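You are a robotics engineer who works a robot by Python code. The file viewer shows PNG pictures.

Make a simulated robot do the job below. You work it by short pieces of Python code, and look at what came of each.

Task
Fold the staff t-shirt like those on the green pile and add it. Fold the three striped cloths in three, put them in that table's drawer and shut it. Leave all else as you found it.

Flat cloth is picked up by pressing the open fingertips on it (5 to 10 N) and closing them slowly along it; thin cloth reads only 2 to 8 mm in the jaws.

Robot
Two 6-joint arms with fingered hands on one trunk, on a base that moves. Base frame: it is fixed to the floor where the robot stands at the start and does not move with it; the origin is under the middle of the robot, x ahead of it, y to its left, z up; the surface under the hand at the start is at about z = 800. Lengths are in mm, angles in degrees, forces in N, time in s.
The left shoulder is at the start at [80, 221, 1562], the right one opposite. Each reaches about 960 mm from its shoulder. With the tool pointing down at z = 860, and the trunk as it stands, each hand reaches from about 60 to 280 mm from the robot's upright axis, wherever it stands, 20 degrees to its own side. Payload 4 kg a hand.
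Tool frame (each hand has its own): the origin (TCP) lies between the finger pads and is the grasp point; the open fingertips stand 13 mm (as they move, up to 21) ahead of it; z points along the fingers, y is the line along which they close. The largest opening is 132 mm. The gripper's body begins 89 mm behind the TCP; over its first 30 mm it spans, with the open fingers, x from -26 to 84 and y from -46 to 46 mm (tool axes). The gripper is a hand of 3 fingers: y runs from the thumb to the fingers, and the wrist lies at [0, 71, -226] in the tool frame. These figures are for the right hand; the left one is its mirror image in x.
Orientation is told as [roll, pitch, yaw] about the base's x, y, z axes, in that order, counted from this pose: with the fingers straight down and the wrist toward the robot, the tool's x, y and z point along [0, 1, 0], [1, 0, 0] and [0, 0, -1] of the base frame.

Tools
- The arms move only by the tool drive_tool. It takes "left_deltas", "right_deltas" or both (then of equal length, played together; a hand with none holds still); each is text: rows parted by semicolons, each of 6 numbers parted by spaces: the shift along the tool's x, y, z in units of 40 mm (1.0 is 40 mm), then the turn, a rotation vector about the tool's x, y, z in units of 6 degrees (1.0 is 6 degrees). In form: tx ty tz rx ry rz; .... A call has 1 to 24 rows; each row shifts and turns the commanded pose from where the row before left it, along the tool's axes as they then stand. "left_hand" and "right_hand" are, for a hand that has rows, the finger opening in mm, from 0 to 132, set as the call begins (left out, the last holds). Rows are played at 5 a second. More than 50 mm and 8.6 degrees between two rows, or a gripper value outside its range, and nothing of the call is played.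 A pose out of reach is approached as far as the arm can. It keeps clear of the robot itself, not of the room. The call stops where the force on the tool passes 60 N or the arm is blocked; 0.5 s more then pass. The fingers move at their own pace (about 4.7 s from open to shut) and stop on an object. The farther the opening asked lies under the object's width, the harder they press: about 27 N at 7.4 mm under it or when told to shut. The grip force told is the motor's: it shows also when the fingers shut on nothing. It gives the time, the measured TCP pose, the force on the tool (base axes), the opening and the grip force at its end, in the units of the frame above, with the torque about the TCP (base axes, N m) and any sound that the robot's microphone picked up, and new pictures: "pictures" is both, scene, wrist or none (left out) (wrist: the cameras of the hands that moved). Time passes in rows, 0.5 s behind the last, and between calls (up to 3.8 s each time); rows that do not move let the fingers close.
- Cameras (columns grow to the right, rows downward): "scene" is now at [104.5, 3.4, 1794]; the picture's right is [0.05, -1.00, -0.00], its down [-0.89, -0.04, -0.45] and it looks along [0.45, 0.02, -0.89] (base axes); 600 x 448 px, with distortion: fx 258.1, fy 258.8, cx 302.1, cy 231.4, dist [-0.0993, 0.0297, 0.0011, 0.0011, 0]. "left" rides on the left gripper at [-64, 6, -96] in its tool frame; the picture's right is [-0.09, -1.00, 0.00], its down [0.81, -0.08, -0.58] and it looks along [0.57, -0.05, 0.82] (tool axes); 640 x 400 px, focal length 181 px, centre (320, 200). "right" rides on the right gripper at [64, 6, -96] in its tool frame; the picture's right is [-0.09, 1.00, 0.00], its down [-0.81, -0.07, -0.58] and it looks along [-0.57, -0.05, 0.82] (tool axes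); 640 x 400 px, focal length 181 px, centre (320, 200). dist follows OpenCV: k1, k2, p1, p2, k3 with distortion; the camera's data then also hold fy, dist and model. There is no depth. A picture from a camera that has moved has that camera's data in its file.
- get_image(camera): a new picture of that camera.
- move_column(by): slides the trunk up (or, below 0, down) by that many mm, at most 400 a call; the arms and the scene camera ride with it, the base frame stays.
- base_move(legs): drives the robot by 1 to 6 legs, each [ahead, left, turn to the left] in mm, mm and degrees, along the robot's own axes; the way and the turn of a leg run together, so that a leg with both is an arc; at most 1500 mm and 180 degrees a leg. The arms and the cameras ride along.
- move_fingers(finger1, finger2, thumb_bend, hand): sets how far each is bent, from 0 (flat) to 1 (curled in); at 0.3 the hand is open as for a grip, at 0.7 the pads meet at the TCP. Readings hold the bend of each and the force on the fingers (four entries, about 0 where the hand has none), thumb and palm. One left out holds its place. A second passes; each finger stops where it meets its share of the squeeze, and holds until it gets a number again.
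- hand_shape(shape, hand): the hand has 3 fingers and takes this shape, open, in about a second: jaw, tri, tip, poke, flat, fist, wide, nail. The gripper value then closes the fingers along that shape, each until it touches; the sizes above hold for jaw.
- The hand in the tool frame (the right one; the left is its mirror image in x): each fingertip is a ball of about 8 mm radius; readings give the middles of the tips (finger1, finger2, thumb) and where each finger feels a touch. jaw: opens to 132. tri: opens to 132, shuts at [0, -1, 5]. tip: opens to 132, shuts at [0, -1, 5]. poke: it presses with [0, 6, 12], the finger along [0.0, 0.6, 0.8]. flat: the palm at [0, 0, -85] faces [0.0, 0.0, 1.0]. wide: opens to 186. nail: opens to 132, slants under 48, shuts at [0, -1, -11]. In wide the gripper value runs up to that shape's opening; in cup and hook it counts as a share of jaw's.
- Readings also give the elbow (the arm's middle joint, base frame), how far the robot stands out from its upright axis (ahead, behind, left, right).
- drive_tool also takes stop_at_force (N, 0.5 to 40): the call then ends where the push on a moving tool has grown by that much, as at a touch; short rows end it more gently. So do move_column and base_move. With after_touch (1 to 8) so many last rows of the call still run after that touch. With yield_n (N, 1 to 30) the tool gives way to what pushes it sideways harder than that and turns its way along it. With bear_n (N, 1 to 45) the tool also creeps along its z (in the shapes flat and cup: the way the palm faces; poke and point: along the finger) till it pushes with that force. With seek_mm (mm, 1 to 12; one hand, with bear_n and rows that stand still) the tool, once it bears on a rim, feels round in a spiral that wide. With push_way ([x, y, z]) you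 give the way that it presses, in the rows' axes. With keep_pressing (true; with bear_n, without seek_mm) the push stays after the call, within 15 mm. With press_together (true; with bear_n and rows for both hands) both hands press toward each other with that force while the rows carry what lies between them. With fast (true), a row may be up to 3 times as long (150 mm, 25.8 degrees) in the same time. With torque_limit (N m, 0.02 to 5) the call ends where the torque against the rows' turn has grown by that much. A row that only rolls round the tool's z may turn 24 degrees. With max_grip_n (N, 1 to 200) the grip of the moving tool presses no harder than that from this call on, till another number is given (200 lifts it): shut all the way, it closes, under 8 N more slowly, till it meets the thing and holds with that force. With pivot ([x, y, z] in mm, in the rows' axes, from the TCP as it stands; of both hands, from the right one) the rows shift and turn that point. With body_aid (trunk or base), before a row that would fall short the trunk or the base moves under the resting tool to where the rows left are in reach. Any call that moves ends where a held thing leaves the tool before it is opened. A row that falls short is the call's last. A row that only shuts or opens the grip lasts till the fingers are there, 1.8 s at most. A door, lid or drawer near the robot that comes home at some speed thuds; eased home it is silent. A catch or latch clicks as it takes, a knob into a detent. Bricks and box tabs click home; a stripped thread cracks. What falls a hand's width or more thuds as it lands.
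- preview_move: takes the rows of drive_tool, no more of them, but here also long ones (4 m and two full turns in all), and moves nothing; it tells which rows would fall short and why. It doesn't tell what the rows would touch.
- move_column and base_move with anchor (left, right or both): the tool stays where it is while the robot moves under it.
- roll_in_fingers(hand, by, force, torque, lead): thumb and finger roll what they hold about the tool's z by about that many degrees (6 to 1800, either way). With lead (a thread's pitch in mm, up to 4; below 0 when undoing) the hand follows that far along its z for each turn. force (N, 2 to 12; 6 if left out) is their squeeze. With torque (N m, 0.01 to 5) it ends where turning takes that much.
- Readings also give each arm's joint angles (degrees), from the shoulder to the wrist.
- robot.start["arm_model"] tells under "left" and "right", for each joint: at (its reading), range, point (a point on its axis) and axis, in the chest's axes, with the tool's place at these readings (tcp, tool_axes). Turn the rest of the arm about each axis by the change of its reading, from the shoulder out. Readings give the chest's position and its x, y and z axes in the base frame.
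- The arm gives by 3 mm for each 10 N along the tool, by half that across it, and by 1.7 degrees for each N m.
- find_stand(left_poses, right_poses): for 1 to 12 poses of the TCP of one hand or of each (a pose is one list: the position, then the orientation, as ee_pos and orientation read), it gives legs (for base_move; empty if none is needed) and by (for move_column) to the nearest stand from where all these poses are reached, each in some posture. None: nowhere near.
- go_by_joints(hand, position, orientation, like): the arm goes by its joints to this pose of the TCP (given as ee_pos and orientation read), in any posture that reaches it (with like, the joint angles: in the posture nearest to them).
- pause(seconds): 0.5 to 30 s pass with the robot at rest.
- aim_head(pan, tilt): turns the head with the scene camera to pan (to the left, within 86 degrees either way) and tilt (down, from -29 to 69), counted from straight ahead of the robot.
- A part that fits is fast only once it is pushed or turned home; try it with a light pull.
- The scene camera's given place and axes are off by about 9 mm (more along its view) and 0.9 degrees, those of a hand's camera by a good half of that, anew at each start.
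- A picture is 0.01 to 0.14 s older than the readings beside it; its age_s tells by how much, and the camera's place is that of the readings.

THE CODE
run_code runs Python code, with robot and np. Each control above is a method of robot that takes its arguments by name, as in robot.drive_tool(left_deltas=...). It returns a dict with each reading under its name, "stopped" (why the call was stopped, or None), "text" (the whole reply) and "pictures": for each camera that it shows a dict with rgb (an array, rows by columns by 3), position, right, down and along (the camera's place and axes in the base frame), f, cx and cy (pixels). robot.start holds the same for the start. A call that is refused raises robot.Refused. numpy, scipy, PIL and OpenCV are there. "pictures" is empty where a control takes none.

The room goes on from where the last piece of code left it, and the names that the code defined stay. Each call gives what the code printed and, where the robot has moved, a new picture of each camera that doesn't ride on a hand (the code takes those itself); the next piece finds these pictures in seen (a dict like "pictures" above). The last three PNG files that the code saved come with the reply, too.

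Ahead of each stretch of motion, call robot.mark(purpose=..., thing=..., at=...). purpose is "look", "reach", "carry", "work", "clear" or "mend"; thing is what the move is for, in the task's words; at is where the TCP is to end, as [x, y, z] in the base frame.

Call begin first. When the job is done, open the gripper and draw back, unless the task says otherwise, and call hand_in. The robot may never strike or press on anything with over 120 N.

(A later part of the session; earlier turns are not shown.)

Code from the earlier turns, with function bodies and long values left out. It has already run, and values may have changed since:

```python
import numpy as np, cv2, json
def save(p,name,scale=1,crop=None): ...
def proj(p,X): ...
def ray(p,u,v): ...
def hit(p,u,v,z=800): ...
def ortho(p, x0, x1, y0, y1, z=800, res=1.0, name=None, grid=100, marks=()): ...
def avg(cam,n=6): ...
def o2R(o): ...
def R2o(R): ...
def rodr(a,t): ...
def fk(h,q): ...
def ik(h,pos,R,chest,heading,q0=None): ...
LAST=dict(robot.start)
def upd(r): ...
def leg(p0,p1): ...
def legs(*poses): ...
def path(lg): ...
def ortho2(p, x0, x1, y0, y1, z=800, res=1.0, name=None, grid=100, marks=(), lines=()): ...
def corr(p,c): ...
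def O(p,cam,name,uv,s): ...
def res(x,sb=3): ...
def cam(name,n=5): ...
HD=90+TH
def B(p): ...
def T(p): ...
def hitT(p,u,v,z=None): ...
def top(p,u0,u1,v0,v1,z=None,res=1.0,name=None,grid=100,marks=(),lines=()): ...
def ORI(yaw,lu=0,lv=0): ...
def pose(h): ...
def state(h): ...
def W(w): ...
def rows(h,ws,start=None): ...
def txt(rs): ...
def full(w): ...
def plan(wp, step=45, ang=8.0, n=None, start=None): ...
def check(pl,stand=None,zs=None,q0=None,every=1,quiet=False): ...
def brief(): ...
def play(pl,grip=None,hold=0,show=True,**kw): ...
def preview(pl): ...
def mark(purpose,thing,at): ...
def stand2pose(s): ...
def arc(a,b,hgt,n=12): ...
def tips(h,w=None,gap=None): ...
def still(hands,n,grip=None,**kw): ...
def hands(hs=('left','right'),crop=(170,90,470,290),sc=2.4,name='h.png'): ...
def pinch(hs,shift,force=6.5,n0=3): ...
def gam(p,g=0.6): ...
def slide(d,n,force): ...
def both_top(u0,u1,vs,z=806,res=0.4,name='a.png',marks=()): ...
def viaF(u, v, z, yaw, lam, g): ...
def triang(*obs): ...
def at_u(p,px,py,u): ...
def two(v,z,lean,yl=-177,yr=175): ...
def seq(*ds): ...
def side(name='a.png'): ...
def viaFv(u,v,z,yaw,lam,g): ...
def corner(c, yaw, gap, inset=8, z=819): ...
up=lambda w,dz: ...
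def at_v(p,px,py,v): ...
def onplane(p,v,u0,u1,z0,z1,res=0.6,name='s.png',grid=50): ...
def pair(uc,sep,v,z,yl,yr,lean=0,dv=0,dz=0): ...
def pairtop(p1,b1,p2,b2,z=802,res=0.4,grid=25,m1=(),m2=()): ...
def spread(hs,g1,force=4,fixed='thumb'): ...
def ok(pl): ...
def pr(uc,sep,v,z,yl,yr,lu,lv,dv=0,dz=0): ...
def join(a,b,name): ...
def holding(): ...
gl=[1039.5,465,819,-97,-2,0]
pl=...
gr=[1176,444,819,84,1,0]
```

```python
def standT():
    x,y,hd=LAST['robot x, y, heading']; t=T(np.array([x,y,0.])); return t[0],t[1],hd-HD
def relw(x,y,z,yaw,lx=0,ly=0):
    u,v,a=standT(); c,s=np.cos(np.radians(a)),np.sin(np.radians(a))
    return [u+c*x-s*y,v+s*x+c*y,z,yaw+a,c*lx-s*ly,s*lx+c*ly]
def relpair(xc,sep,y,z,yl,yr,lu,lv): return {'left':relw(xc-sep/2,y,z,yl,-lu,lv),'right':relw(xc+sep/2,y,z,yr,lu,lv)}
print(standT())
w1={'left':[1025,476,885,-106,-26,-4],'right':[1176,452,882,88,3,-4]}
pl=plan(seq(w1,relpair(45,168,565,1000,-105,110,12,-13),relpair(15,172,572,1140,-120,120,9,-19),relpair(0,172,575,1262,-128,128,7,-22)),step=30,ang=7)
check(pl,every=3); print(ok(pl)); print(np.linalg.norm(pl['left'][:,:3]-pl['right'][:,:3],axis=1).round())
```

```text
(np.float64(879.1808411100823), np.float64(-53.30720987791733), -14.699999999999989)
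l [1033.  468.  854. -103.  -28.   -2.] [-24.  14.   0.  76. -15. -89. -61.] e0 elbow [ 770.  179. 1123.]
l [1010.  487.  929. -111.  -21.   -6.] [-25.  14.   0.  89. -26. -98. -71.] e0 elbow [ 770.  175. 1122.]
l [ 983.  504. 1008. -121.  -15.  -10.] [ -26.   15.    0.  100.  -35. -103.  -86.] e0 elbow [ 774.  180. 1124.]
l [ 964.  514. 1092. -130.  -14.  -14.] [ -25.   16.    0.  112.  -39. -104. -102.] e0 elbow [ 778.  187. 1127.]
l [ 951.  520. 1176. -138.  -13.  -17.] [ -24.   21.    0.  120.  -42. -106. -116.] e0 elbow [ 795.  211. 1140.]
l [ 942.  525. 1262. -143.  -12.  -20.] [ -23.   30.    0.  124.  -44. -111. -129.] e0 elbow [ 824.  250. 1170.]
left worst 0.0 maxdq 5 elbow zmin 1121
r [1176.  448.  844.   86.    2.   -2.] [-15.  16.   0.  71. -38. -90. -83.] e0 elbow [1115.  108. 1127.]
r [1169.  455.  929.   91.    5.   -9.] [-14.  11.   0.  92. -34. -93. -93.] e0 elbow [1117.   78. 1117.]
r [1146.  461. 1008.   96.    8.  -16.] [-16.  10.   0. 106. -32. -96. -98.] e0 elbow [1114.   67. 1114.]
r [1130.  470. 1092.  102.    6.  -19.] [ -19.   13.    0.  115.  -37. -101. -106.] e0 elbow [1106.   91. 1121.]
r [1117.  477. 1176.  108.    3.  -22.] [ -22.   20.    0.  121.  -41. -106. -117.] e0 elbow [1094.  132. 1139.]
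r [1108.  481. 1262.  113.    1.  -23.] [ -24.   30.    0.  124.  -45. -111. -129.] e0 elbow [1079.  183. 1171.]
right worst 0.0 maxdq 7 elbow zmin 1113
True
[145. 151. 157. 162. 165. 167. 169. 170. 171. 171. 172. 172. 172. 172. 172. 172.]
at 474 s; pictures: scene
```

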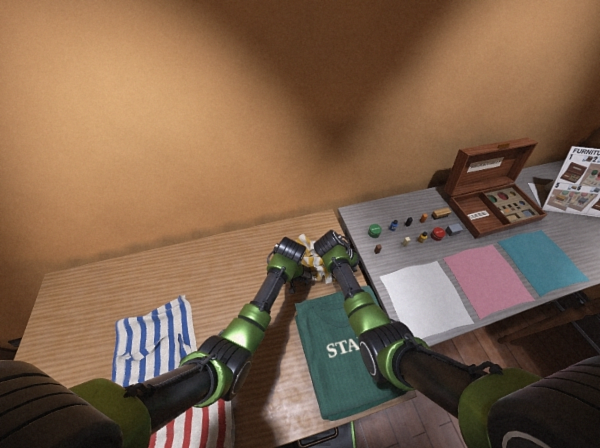

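```python
pl=plan(seq(w1,relpair(52,168,575,1000,-105,110,12,-13),relpair(35,172,592,1140,-120,120,9,-19),relpair(20,172,595,1262,-128,128,7,-21)),step=28,ang=7)
if ok(pl):
    mark('carry','yellow striped cloth',pl['right'][-1])
    play({h:pl[h][:3] for h in pl},show=False)
    if holding(): play({h:pl[h][3:] for h in pl})
    else: brief()
    Lp,Rp=hands(crop=(0,0,640,400),sc=1.2); print(LAST['right_fingertips'],LAST['left_fingertips'])
    p=cam('scene',2); save(gam(p,0.8),'s.png',4,crop=(200,80,420,320))
```

```text
stopped: None ["left joints allow a turn about the tool's z of: [100.0, -60.0]", "right joints allow a turn about the tool's z of: [40.0, -70.0]"]
stopped: None ["left joints allow a turn about the tool's z of: [60.0, -10.0]", "right joints allow a turn about the tool's z of: [10.0, -50.0]"]
l [ 966.7  536.7 1262.2 -142.8  -12.2  -18.5] F [0.1, 0.3, -0.1] gap 0.0 grip 27.0 q [ -25.   32.    0.  120.  -45. -111. -128.]
r [1133.9  493.8 1261.8  113.2    1.8  -22.3] F [1.0, -0.7, 0.3] gap 0.0 grip 27.4 q [ -21.   31.    0.  122.  -42. -111. -130.]
base [879. -53.] -14.7 chest z 1476.2 t 479.0
[[11.8, 5.4, 4.7], [-12.1, 3.4, 6.2], [0.0, -8.1, 3.8]] [[-12.5, 0.9, 4.5], [11.5, 1.5, 3.1], [0.3, -7.9, 1.9]]
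at 481 s; pictures: scene, h.png, s.png
```

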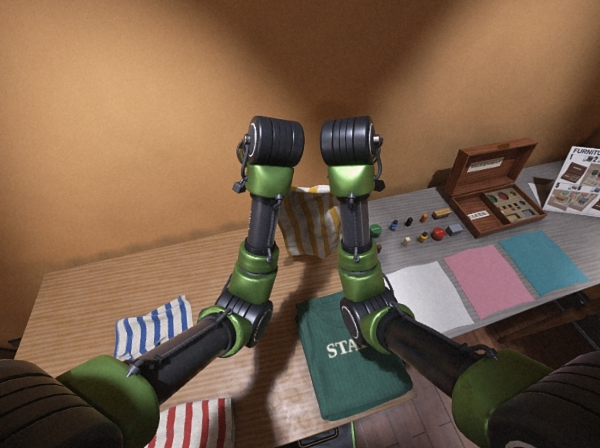

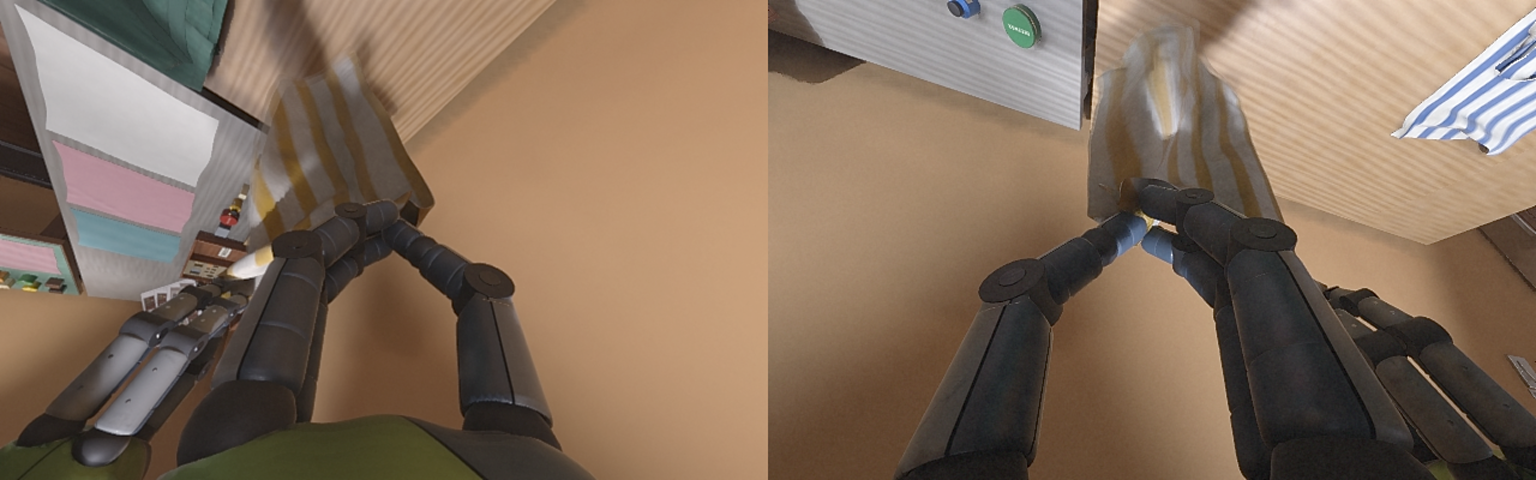

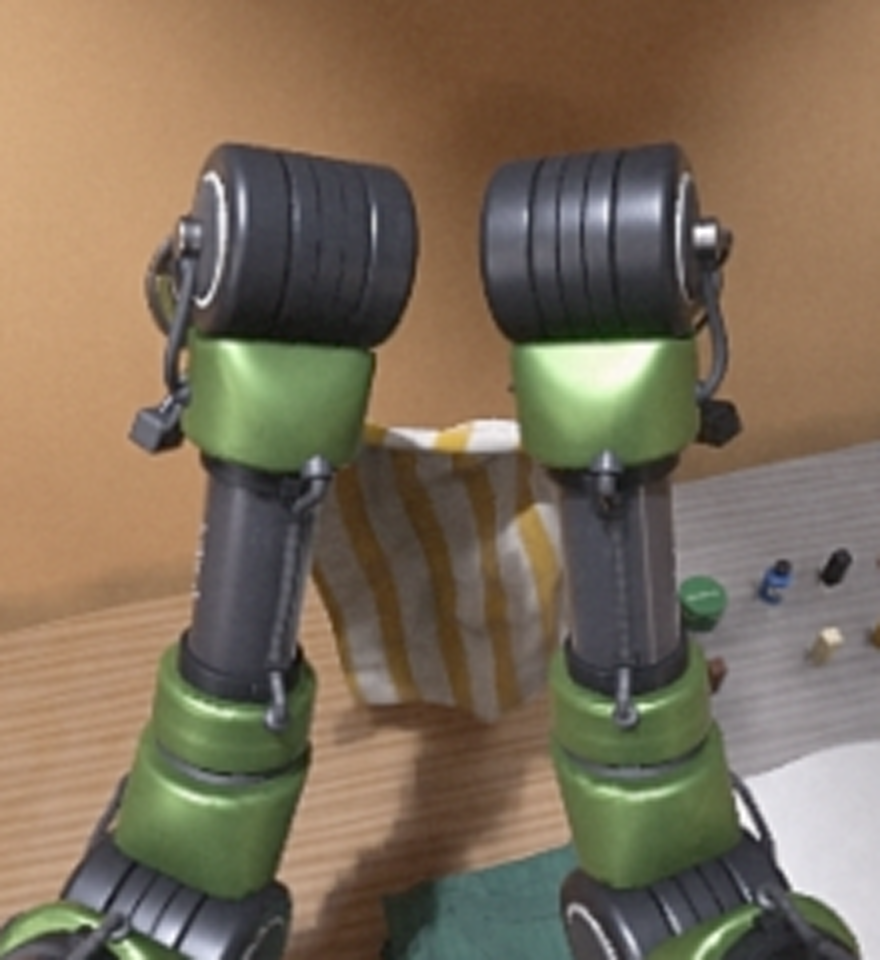

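```python
st=(772,-150,0)
mark('carry','yellow striped cloth',[878,445,1262])
r=upd(robot.base_move(legs=legs(stand2pose(st)))); print(r['stopped']); brief()
```

```text
None
l [ 706.5  441.9 1261.4 -128.    -6.8  -21.3] F [0.1, 0.6, 0.1] gap 0.0 grip 26.7 q [ -25.   32.    0.  120.  -45. -111. -128.]
r [ 878.9  442.9 1260.9  128.     7.5  -21. ] F [0.9, 0.1, 0.9] gap 0.0 grip 26.9 q [ -21.   31.    0.  122.  -42. -110. -130.]
base [ 779. -152.] 0.3 chest z 1476.2 t 483.2
at 483 s; pictures: scene
```

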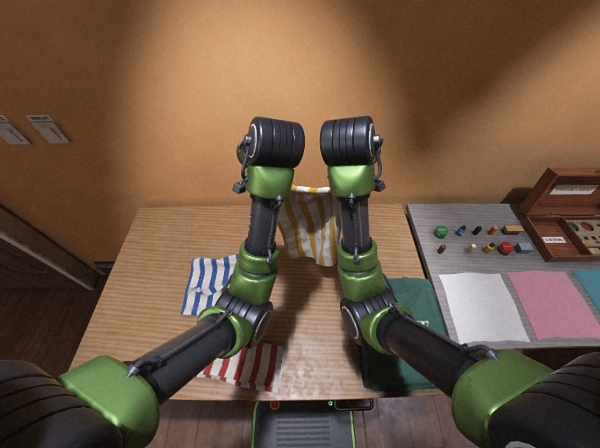

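```python
p=cam('scene',8)
L=state('left');R=state('right'); vv=(L[1]+R[1])/2
onplane(p,vv,600,1000,780,1300)
Lp,Rp=hands(crop=(0,0,640,400),sc=1.2)
```

```text
at 487 s; pictures: s.png, h.png
```

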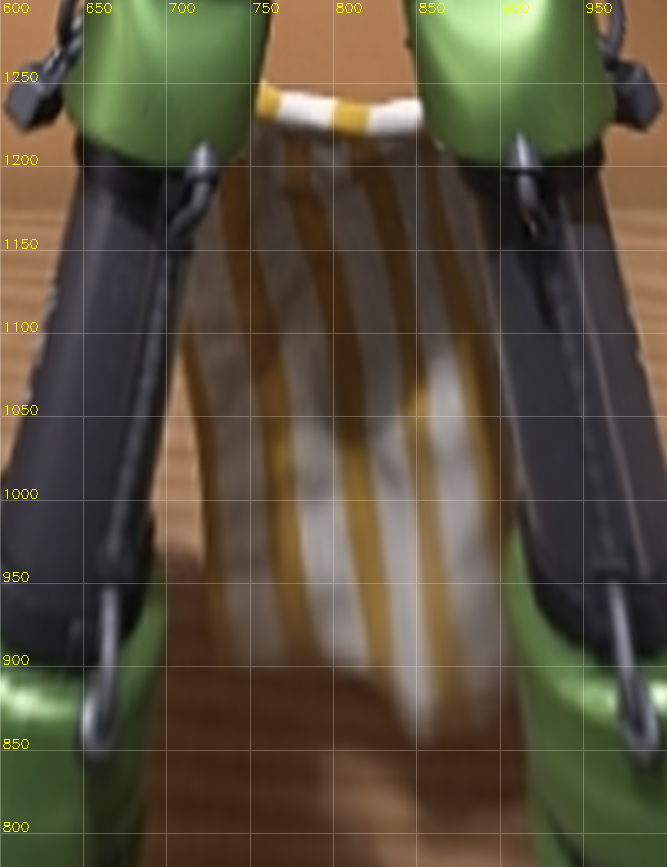

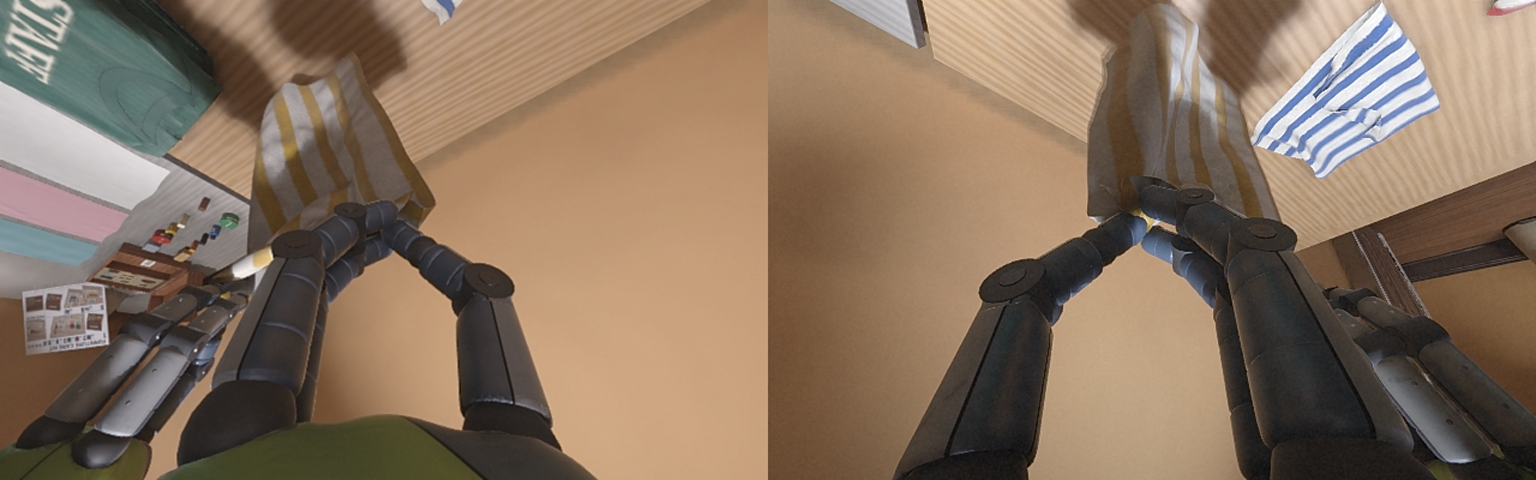

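```python
Lp=cam('left',4); Rp=cam('right',4); p=cam('scene',6)
save(gam(Lp,0.55),'a.png',5,crop=(170,20,390,250))
save(gam(Rp,0.55),'b.png',5,crop=(240,0,450,230))
save(gam(p,0.6),'s.png',10,crop=(262,175,352,280))
```

```text
at 488 s; pictures: a.png, b.png, s.png
```

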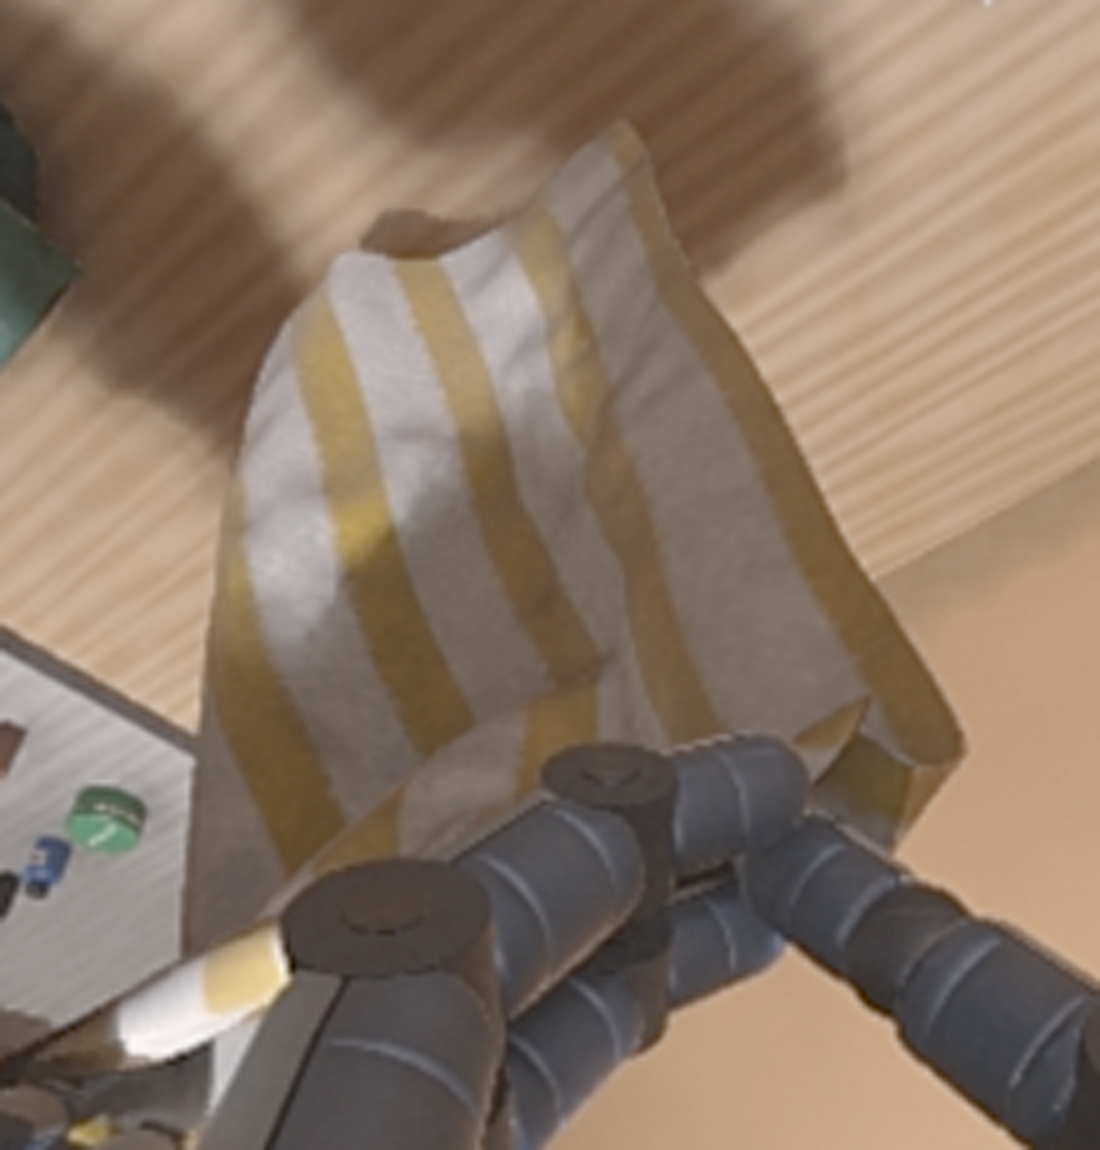

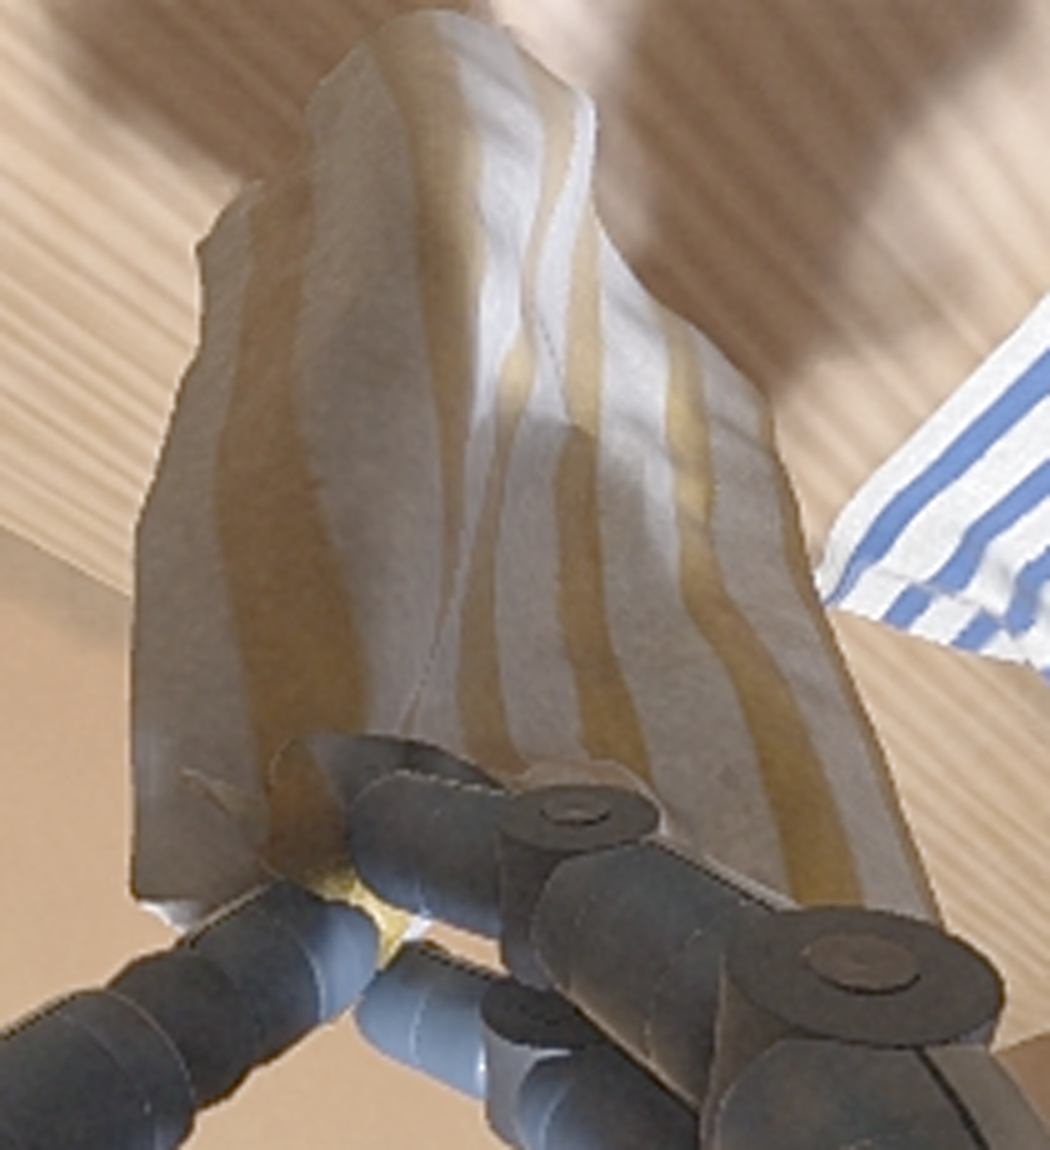

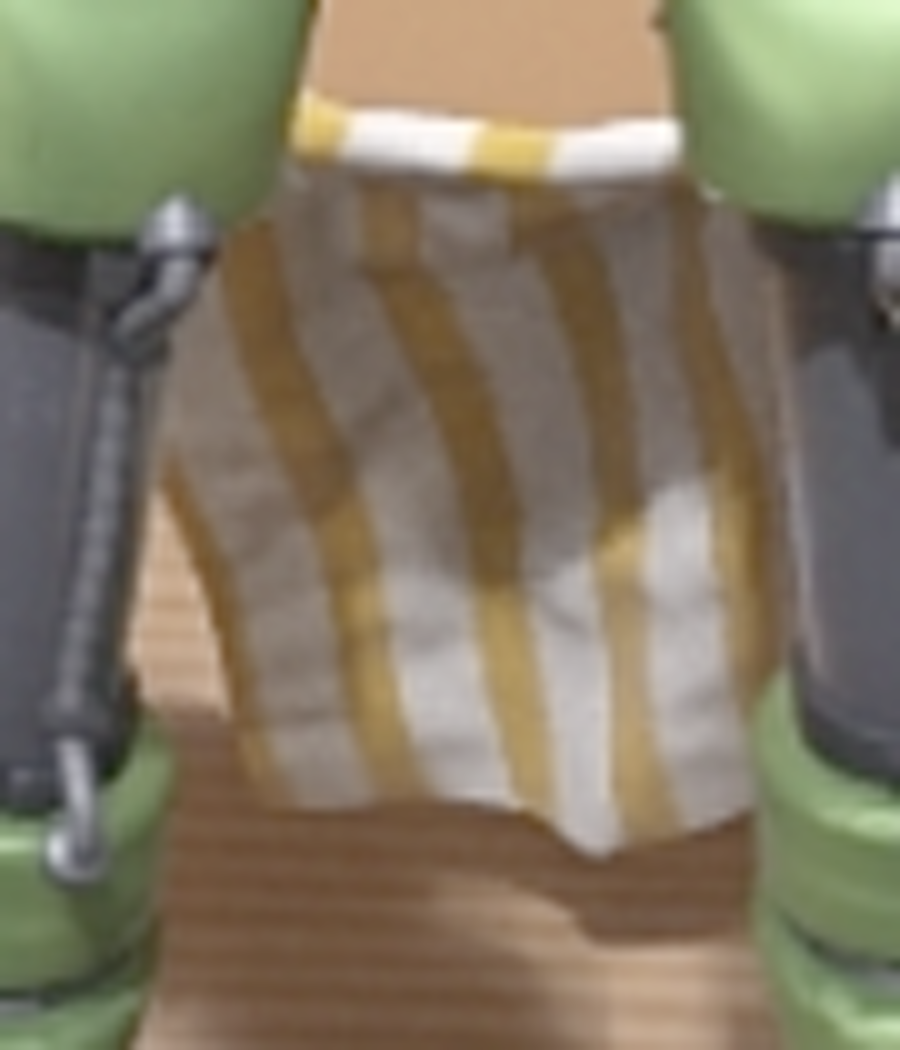

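```python
S=lambda x,y:(p,262+x/10-.5,175+y/10-.5); Lq=lambda x,y:(Lp,170+x/5-.5,20+y/5-.5); Rq=lambda x,y:(Rp,240+x/5-.5,y/5-.5)
print('corner L',triang(S(268,808),Lq(622,120),Rq(770,400)).round())
print('s1',triang(S(405,800),Lq(528,215),Rq(680,322)).round())
print('s2',triang(S(535,812),Lq(418,262),Rq(588,210)).round())
print('s3',triang(S(652,842),Lq(318,300),Rq(530,50)).round())
for z in (840,860,880,900): print(z,'s4',hitT(*Rq(405,15),z).round(),'s5',hitT(*Rq(285,175),z).round(),'cornerR',hitT(*Rq(200,245),z).round())
print('top left edge bend',triang(Lq(962,750),Rq(960,960)).round())
```

```text
corner L [728. 451. 895.]
s1 [778. 454. 894.]
s2 [829. 446. 890.]
s3 [871. 429. 895.]
840 s4 [910. 453. 840.] s5 [928. 519. 840.] cornerR [949. 561. 840.]
860 s4 [911. 450. 860.] s5 [928. 512. 860.] cornerR [948. 553. 860.]
880 s4 [911. 446. 880.] s5 [927. 506. 880.] cornerR [947. 545. 880.]
900 s4 [911. 442. 900.] s5 [927. 500. 900.] cornerR [946. 536. 900.]
top left edge bend [ 691.  475. 1192.]
at 488 s; pictures: none, as the robot has not moved
```

```python
def pr(uc,sep,v,z,yl,yr,lu,lv,dv=0,dz=0):
    return {'left':[uc-sep/2,v-dv/2,z-dz/2,yl,-lu,lv],'right':[uc+sep/2,v+dv/2,z+dz/2,yr,lu,lv]}
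pl=plan(seq(pr(790,172,452,1185,-118,114,10,-22,0,-26),pr(788,172,390,1112,-114,108,12,-22,0,-26),pr(788,172,315,1062,-112,106,13,-21,0,-26),pr(788,172,250,1050,-112,106,13,-20,0,-26)),step=18,ang=5)
check(pl,every=4)
if ok(pl):
    mark('work','yellow striped cloth',pl['right'][-1])
    play(pl)
    Lp,Rp=hands(crop=(0,0,640,400),sc=1.2)
    p=cam('scene',5); top(p,580,1000,150,570,z=801,res=0.5,name='s.png',grid=50)
```

```text
l [ 706.  446. 1251. -126.   -7.  -21.] [ -25.   31.    0.  118.  -44. -110. -124.] e0 elbow [ 649.  135. 1176.]
l [ 704.  452. 1201. -118.  -10.  -22.] [ -23.   26.    0.  115.  -42. -108. -112.] e0 elbow [ 634.  114. 1158.]
l [ 702.  415. 1147. -115.  -11.  -22.] [ -24.   17.    0.  120.  -41. -107. -104.] e0 elbow [ 615.   62. 1130.]
l [ 702.  363. 1102. -113.  -13.  -22.] [ -27.    7.    0.  125.  -40. -106.  -98.] e0 elbow [ 593.    2. 1109.]
l [ 702.  301. 1071. -112.  -13.  -21.] [ -32.   -3.    0.  131.  -41. -106.  -92.] e0 elbow [ 565.  -55. 1100.]
l [ 702.  250. 1063. -112.  -13.  -20.] [ -37.  -10.    0.  136.  -43. -109.  -88.] e0 elbow [ 540.  -92. 1101.]
left worst 0.0 maxdq 4 elbow zmin 1100
r [ 878.  447. 1244.  125.    8.  -21.] [ -20.   29.    0.  120.  -41. -109. -125.] e0 elbow [ 922.  134. 1169.]
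r [ 876.  452. 1175.  114.   10.  -22.] [ -20.   23.    0.  116.  -40. -107. -109.] e0 elbow [ 935.  102. 1147.]
r [ 874.  415. 1120.  109.   11.  -22.] [ -21.   14.    0.  119.  -39. -106. -100.] e0 elbow [ 951.   50. 1122.]
r [ 874.  363. 1076.  107.   13.  -22.] [ -23.    4.    0.  124.  -38. -105.  -93.] e0 elbow [ 971.  -10. 1105.]
r [ 874.  301. 1045.  106.   13.  -21.] [ -27.   -6.    0.  130.  -39. -105.  -87.] e0 elbow [ 997.  -70. 1100.]
r [ 874.  250. 1037.  106.   13.  -20.] [ -32.  -13.    0.  135.  -40. -107.  -83.] e0 elbow [1023. -110. 1103.]
right worst 0.0 maxdq 5 elbow zmin 1100
stopped: None ["left joints allow a turn about the tool's z of: [80.0, -10.0]", "right joints allow a turn about the tool's z of: [10.0, -80.0]"]
l [ 700.8  248.8 1063.7 -112.   -13.1  -20. ] F [0.2, 0.4, 0.6] gap 0.0 grip 26.7 q [ -37.  -10.    0.  137.  -43. -109.  -88.]
r [ 873.5  249.2 1037.6  106.    12.9  -20.1] F [1.6, 0.1, 0.5] gap 0.0 grip 26.9 q [ -32.  -13.    0.  135.  -40. -107.  -83.]
base [ 779. -152.] 0.3 chest z 1476.2 t 492.6
at 495 s; pictures: scene, h.png, s.png
```

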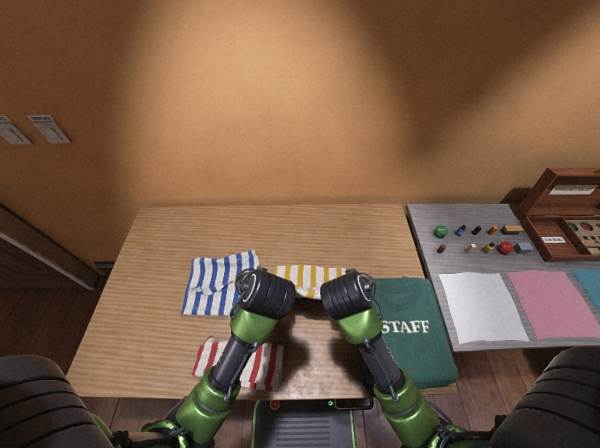

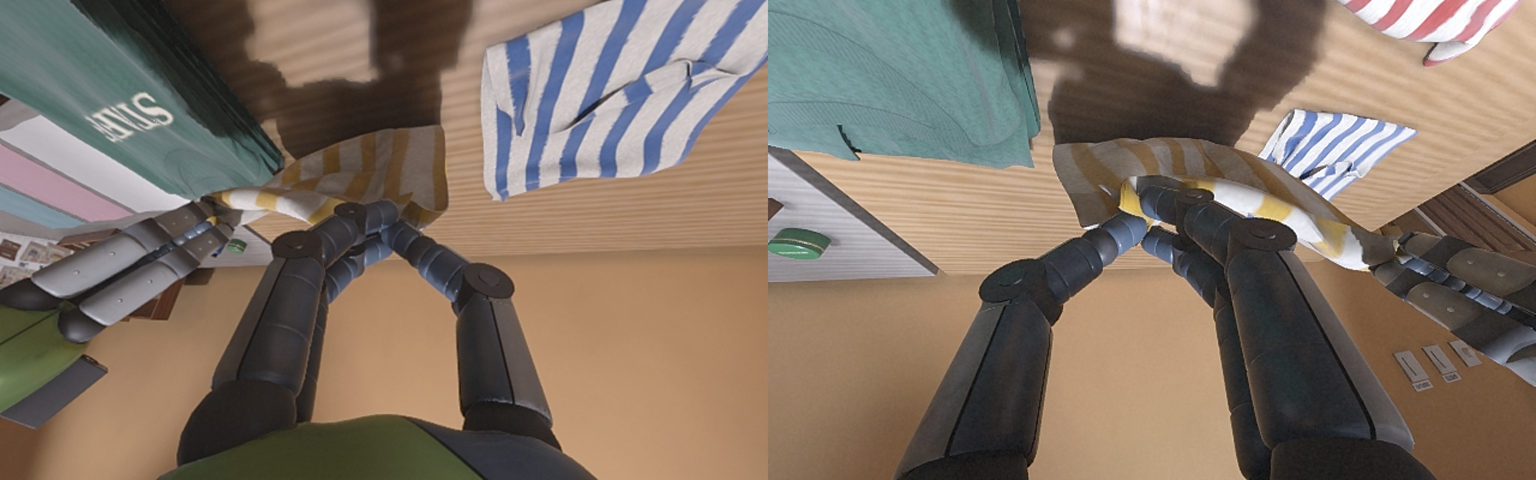

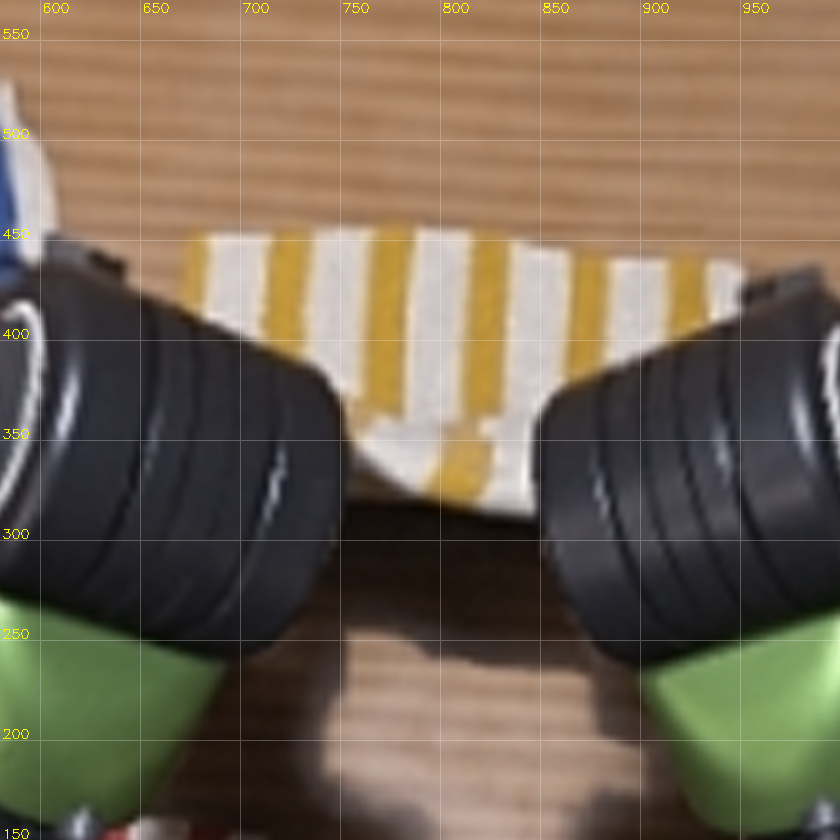

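```python
plA=plan(seq(pr(774,172,208,1050,-113,107,13,-19,0,-35)),step=16)
check(plA,quiet=True)
if ok(plA):
    play(plA)
    p=cam('scene',4); top(p,580,1000,150,570,z=801,res=0.5,name='s.png',grid=50)
    Lp,Rp=hands(crop=(0,0,640,400),sc=1.2)
```

```text
left worst 0.0 maxdq 2 elbow zmin 1101
right worst 0.0 maxdq 3 elbow zmin 1104
stopped: None ["left joints allow a turn about the tool's z of: [60.0, 0.0]", "right joints allow a turn about the tool's z of: [0.0, -90.0]"]
l [ 688.1  207.6 1067.4 -113.   -12.8  -19.1] F [0.5, 1.4, -0.4] gap 0.0 grip 27.0 q [ -40.  -16.    0.  143.  -44. -111.  -87.]
r [ 859.9  207.3 1032.6  106.8   13.2  -19.1] F [1.0, -0.4, 0.2] gap 0.0 grip 27.4 q [ -40.  -17.    0.  138.  -41. -110.  -78.]
base [ 779. -152.] 0.3 chest z 1476.2 t 499.3
at 500 s; pictures: scene, s.png, h.png
```

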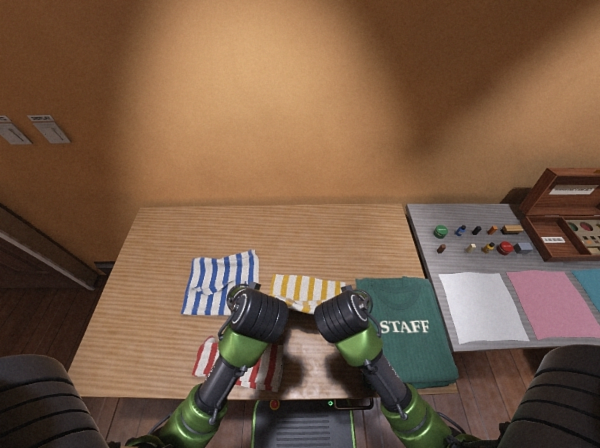

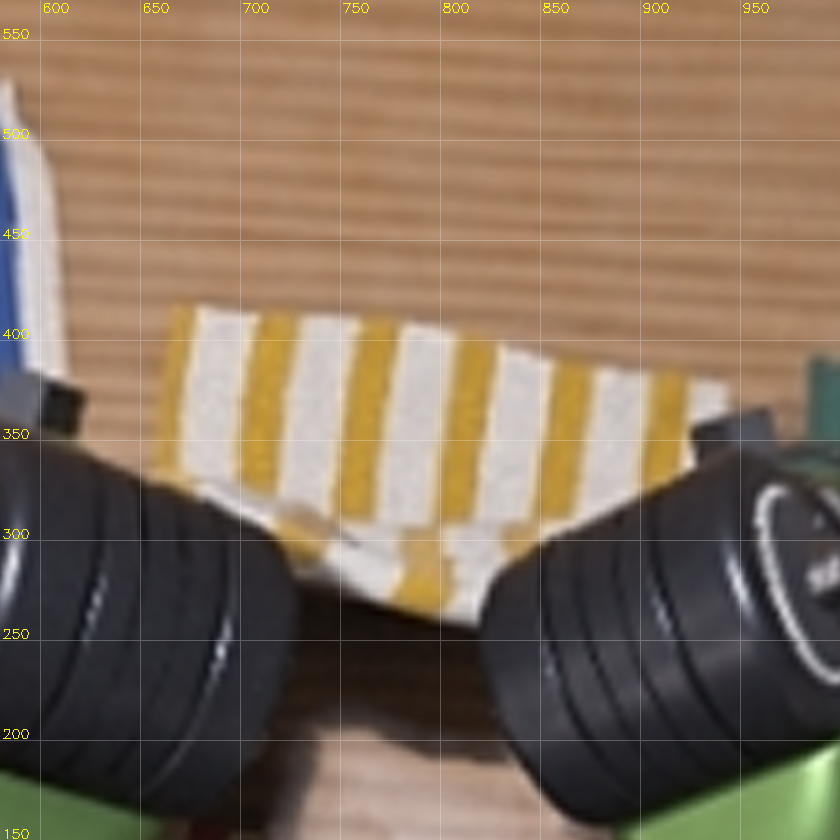

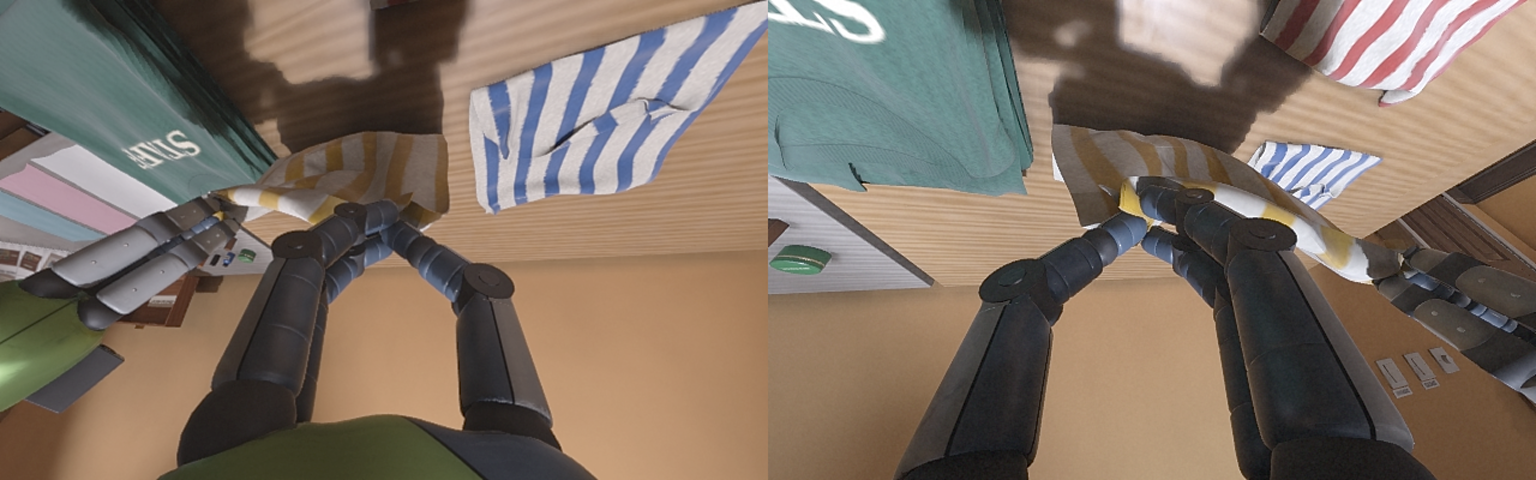

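```python
pl=plan(seq(pr(781,171,275,1050,-119,101,13,-20,-20,-28),pr(785,171,315,1010,-119,101,13,-19,-20,-28)),step=16)
check(pl,quiet=True)
if ok(pl):
    mark('work','yellow striped cloth',[890,500,822])
    play(pl)
    Lp,Rp=hands(crop=(0,0,640,400),sc=1.2)
    pairtop(Lp,(620,820,220,440),Rp,(780,980,220,440),z=806,res=0.3)
    p=cam('scene',4); top(p,580,1000,150,570,z=801,res=0.5,name='s.png',grid=50)
```

```text
left worst 0.0 maxdq 3 elbow zmin 1100
right worst 0.0 maxdq 3 elbow zmin 1100
stopped: None ["left joints allow a turn about the tool's z of: [70.0, -30.0]", "right joints allow a turn about the tool's z of: [20.0, -90.0]"]
l [ 699.9  325.6 1023.2 -118.9  -13.   -19. ] F [0.2, 0.9, 0.4] gap 0.0 grip 27.4 q [-29.  -4.   0. 123. -38. -95. -94.]
r [870.7 305.2 995.8 101.3  12.9 -19.1] F [0.9, -0.4, 0.7] gap 0.0 grip 27.5 q [ -27.   -6.    0.  122.  -36. -103.  -79.]
base [ 779. -152.] 0.3 chest z 1476.2 t 502.7
at 503 s; pictures: scene, h.png, a.png, s.png
```

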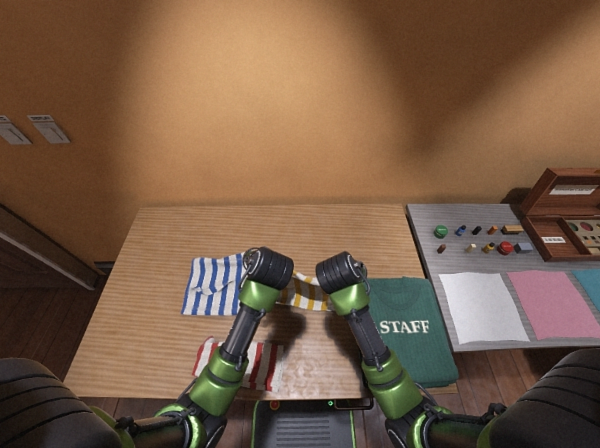

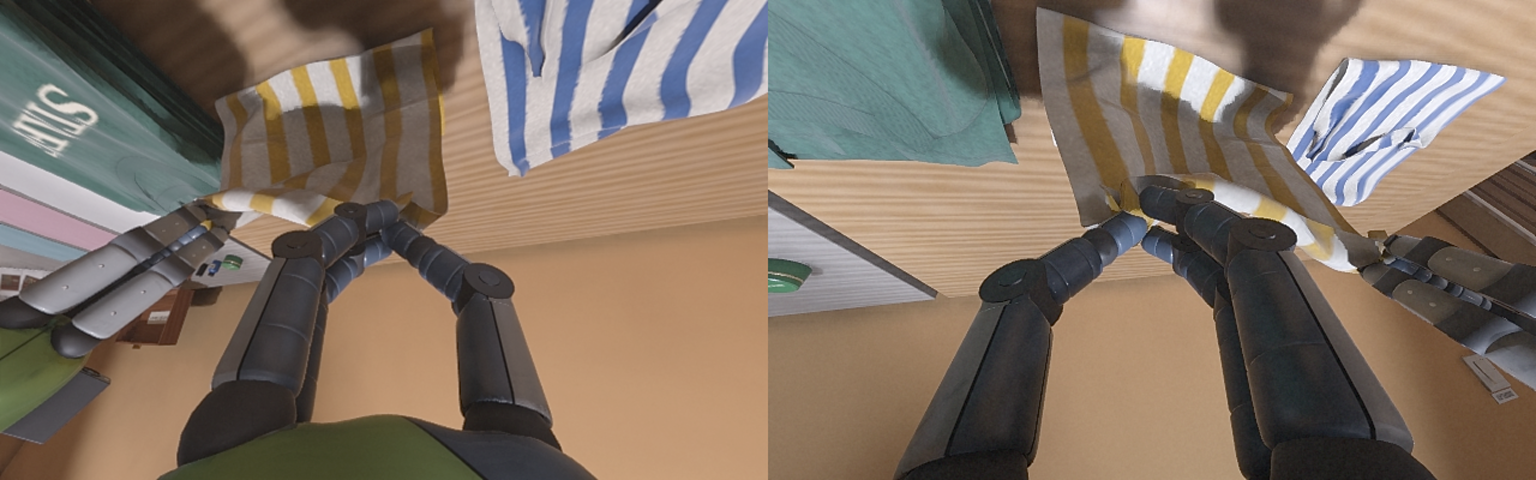

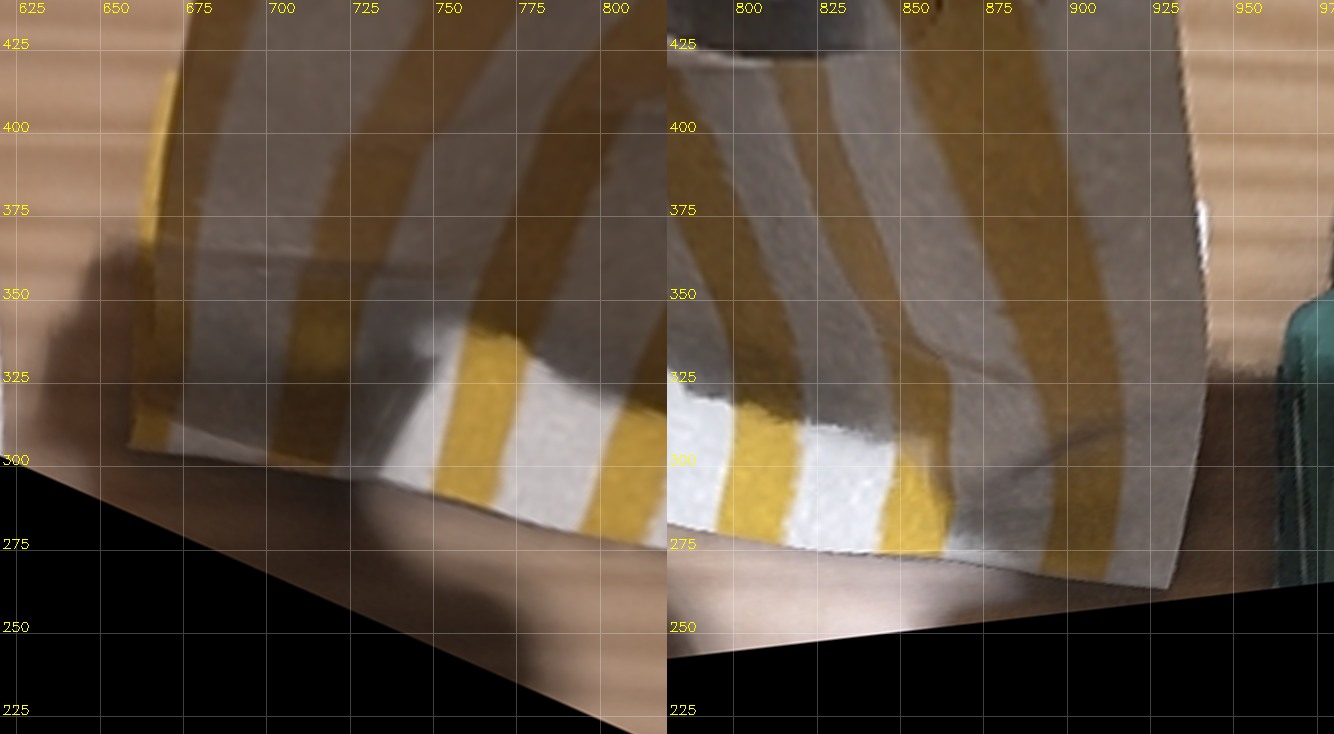

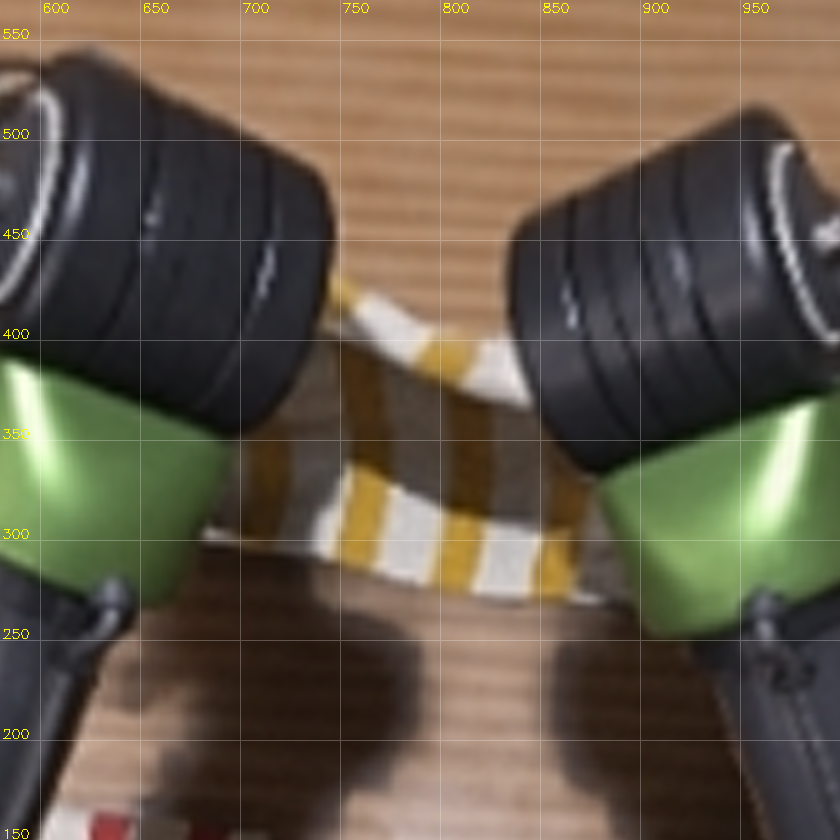

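```python
pl=plan({'left':[[714,430,925,-119,-12,-17],[729,532,827,-119,-11,-16]],'right':[[883,395,908,101,12,-17],[893,480,827,101,11,-16]]},step=22)
check(pl,quiet=True); print(np.linalg.norm(pl['left'][:,:3]-pl['right'][:,:3],axis=1).round())
if ok(pl):
    play(pl)
    Lp,Rp=hands(crop=(0,0,640,400),sc=1.2)
    p=cam('scene',4); top(p,580,1000,180,600,z=803,res=0.5,name='s.png',grid=50)
```

```text
left worst 0.0 maxdq 11 elbow zmin 1101
right worst 0.0 maxdq 6 elbow zmin 1100
[174. 174. 174. 174. 174. 174. 173. 173. 173. 173. 173. 172. 172. 172.]
stopped: None ["left joints allow a turn about the tool's z of: [60.0, -40.0]", "right joints allow a turn about the tool's z of: [270.0, -70.0]"]
l [ 731.   532.   827.2 -119.3  -11.5  -15.8] F [-0.1, 0.5, -0.1] gap 0.0 grip 26.5 q [-21.  30.   0.  45. -42. -58. -74.]
r [892.6 479.3 826.1 101.1  11.  -15.9] F [1.0, -0.3, 1.6] gap 0.0 grip 26.9 q [-15.  18.   0.  64. -36. -72. -71.]
base [ 779. -152.] 0.3 chest z 1476.2 t 506.5
at 507 s; pictures: scene, h.png, s.png
```

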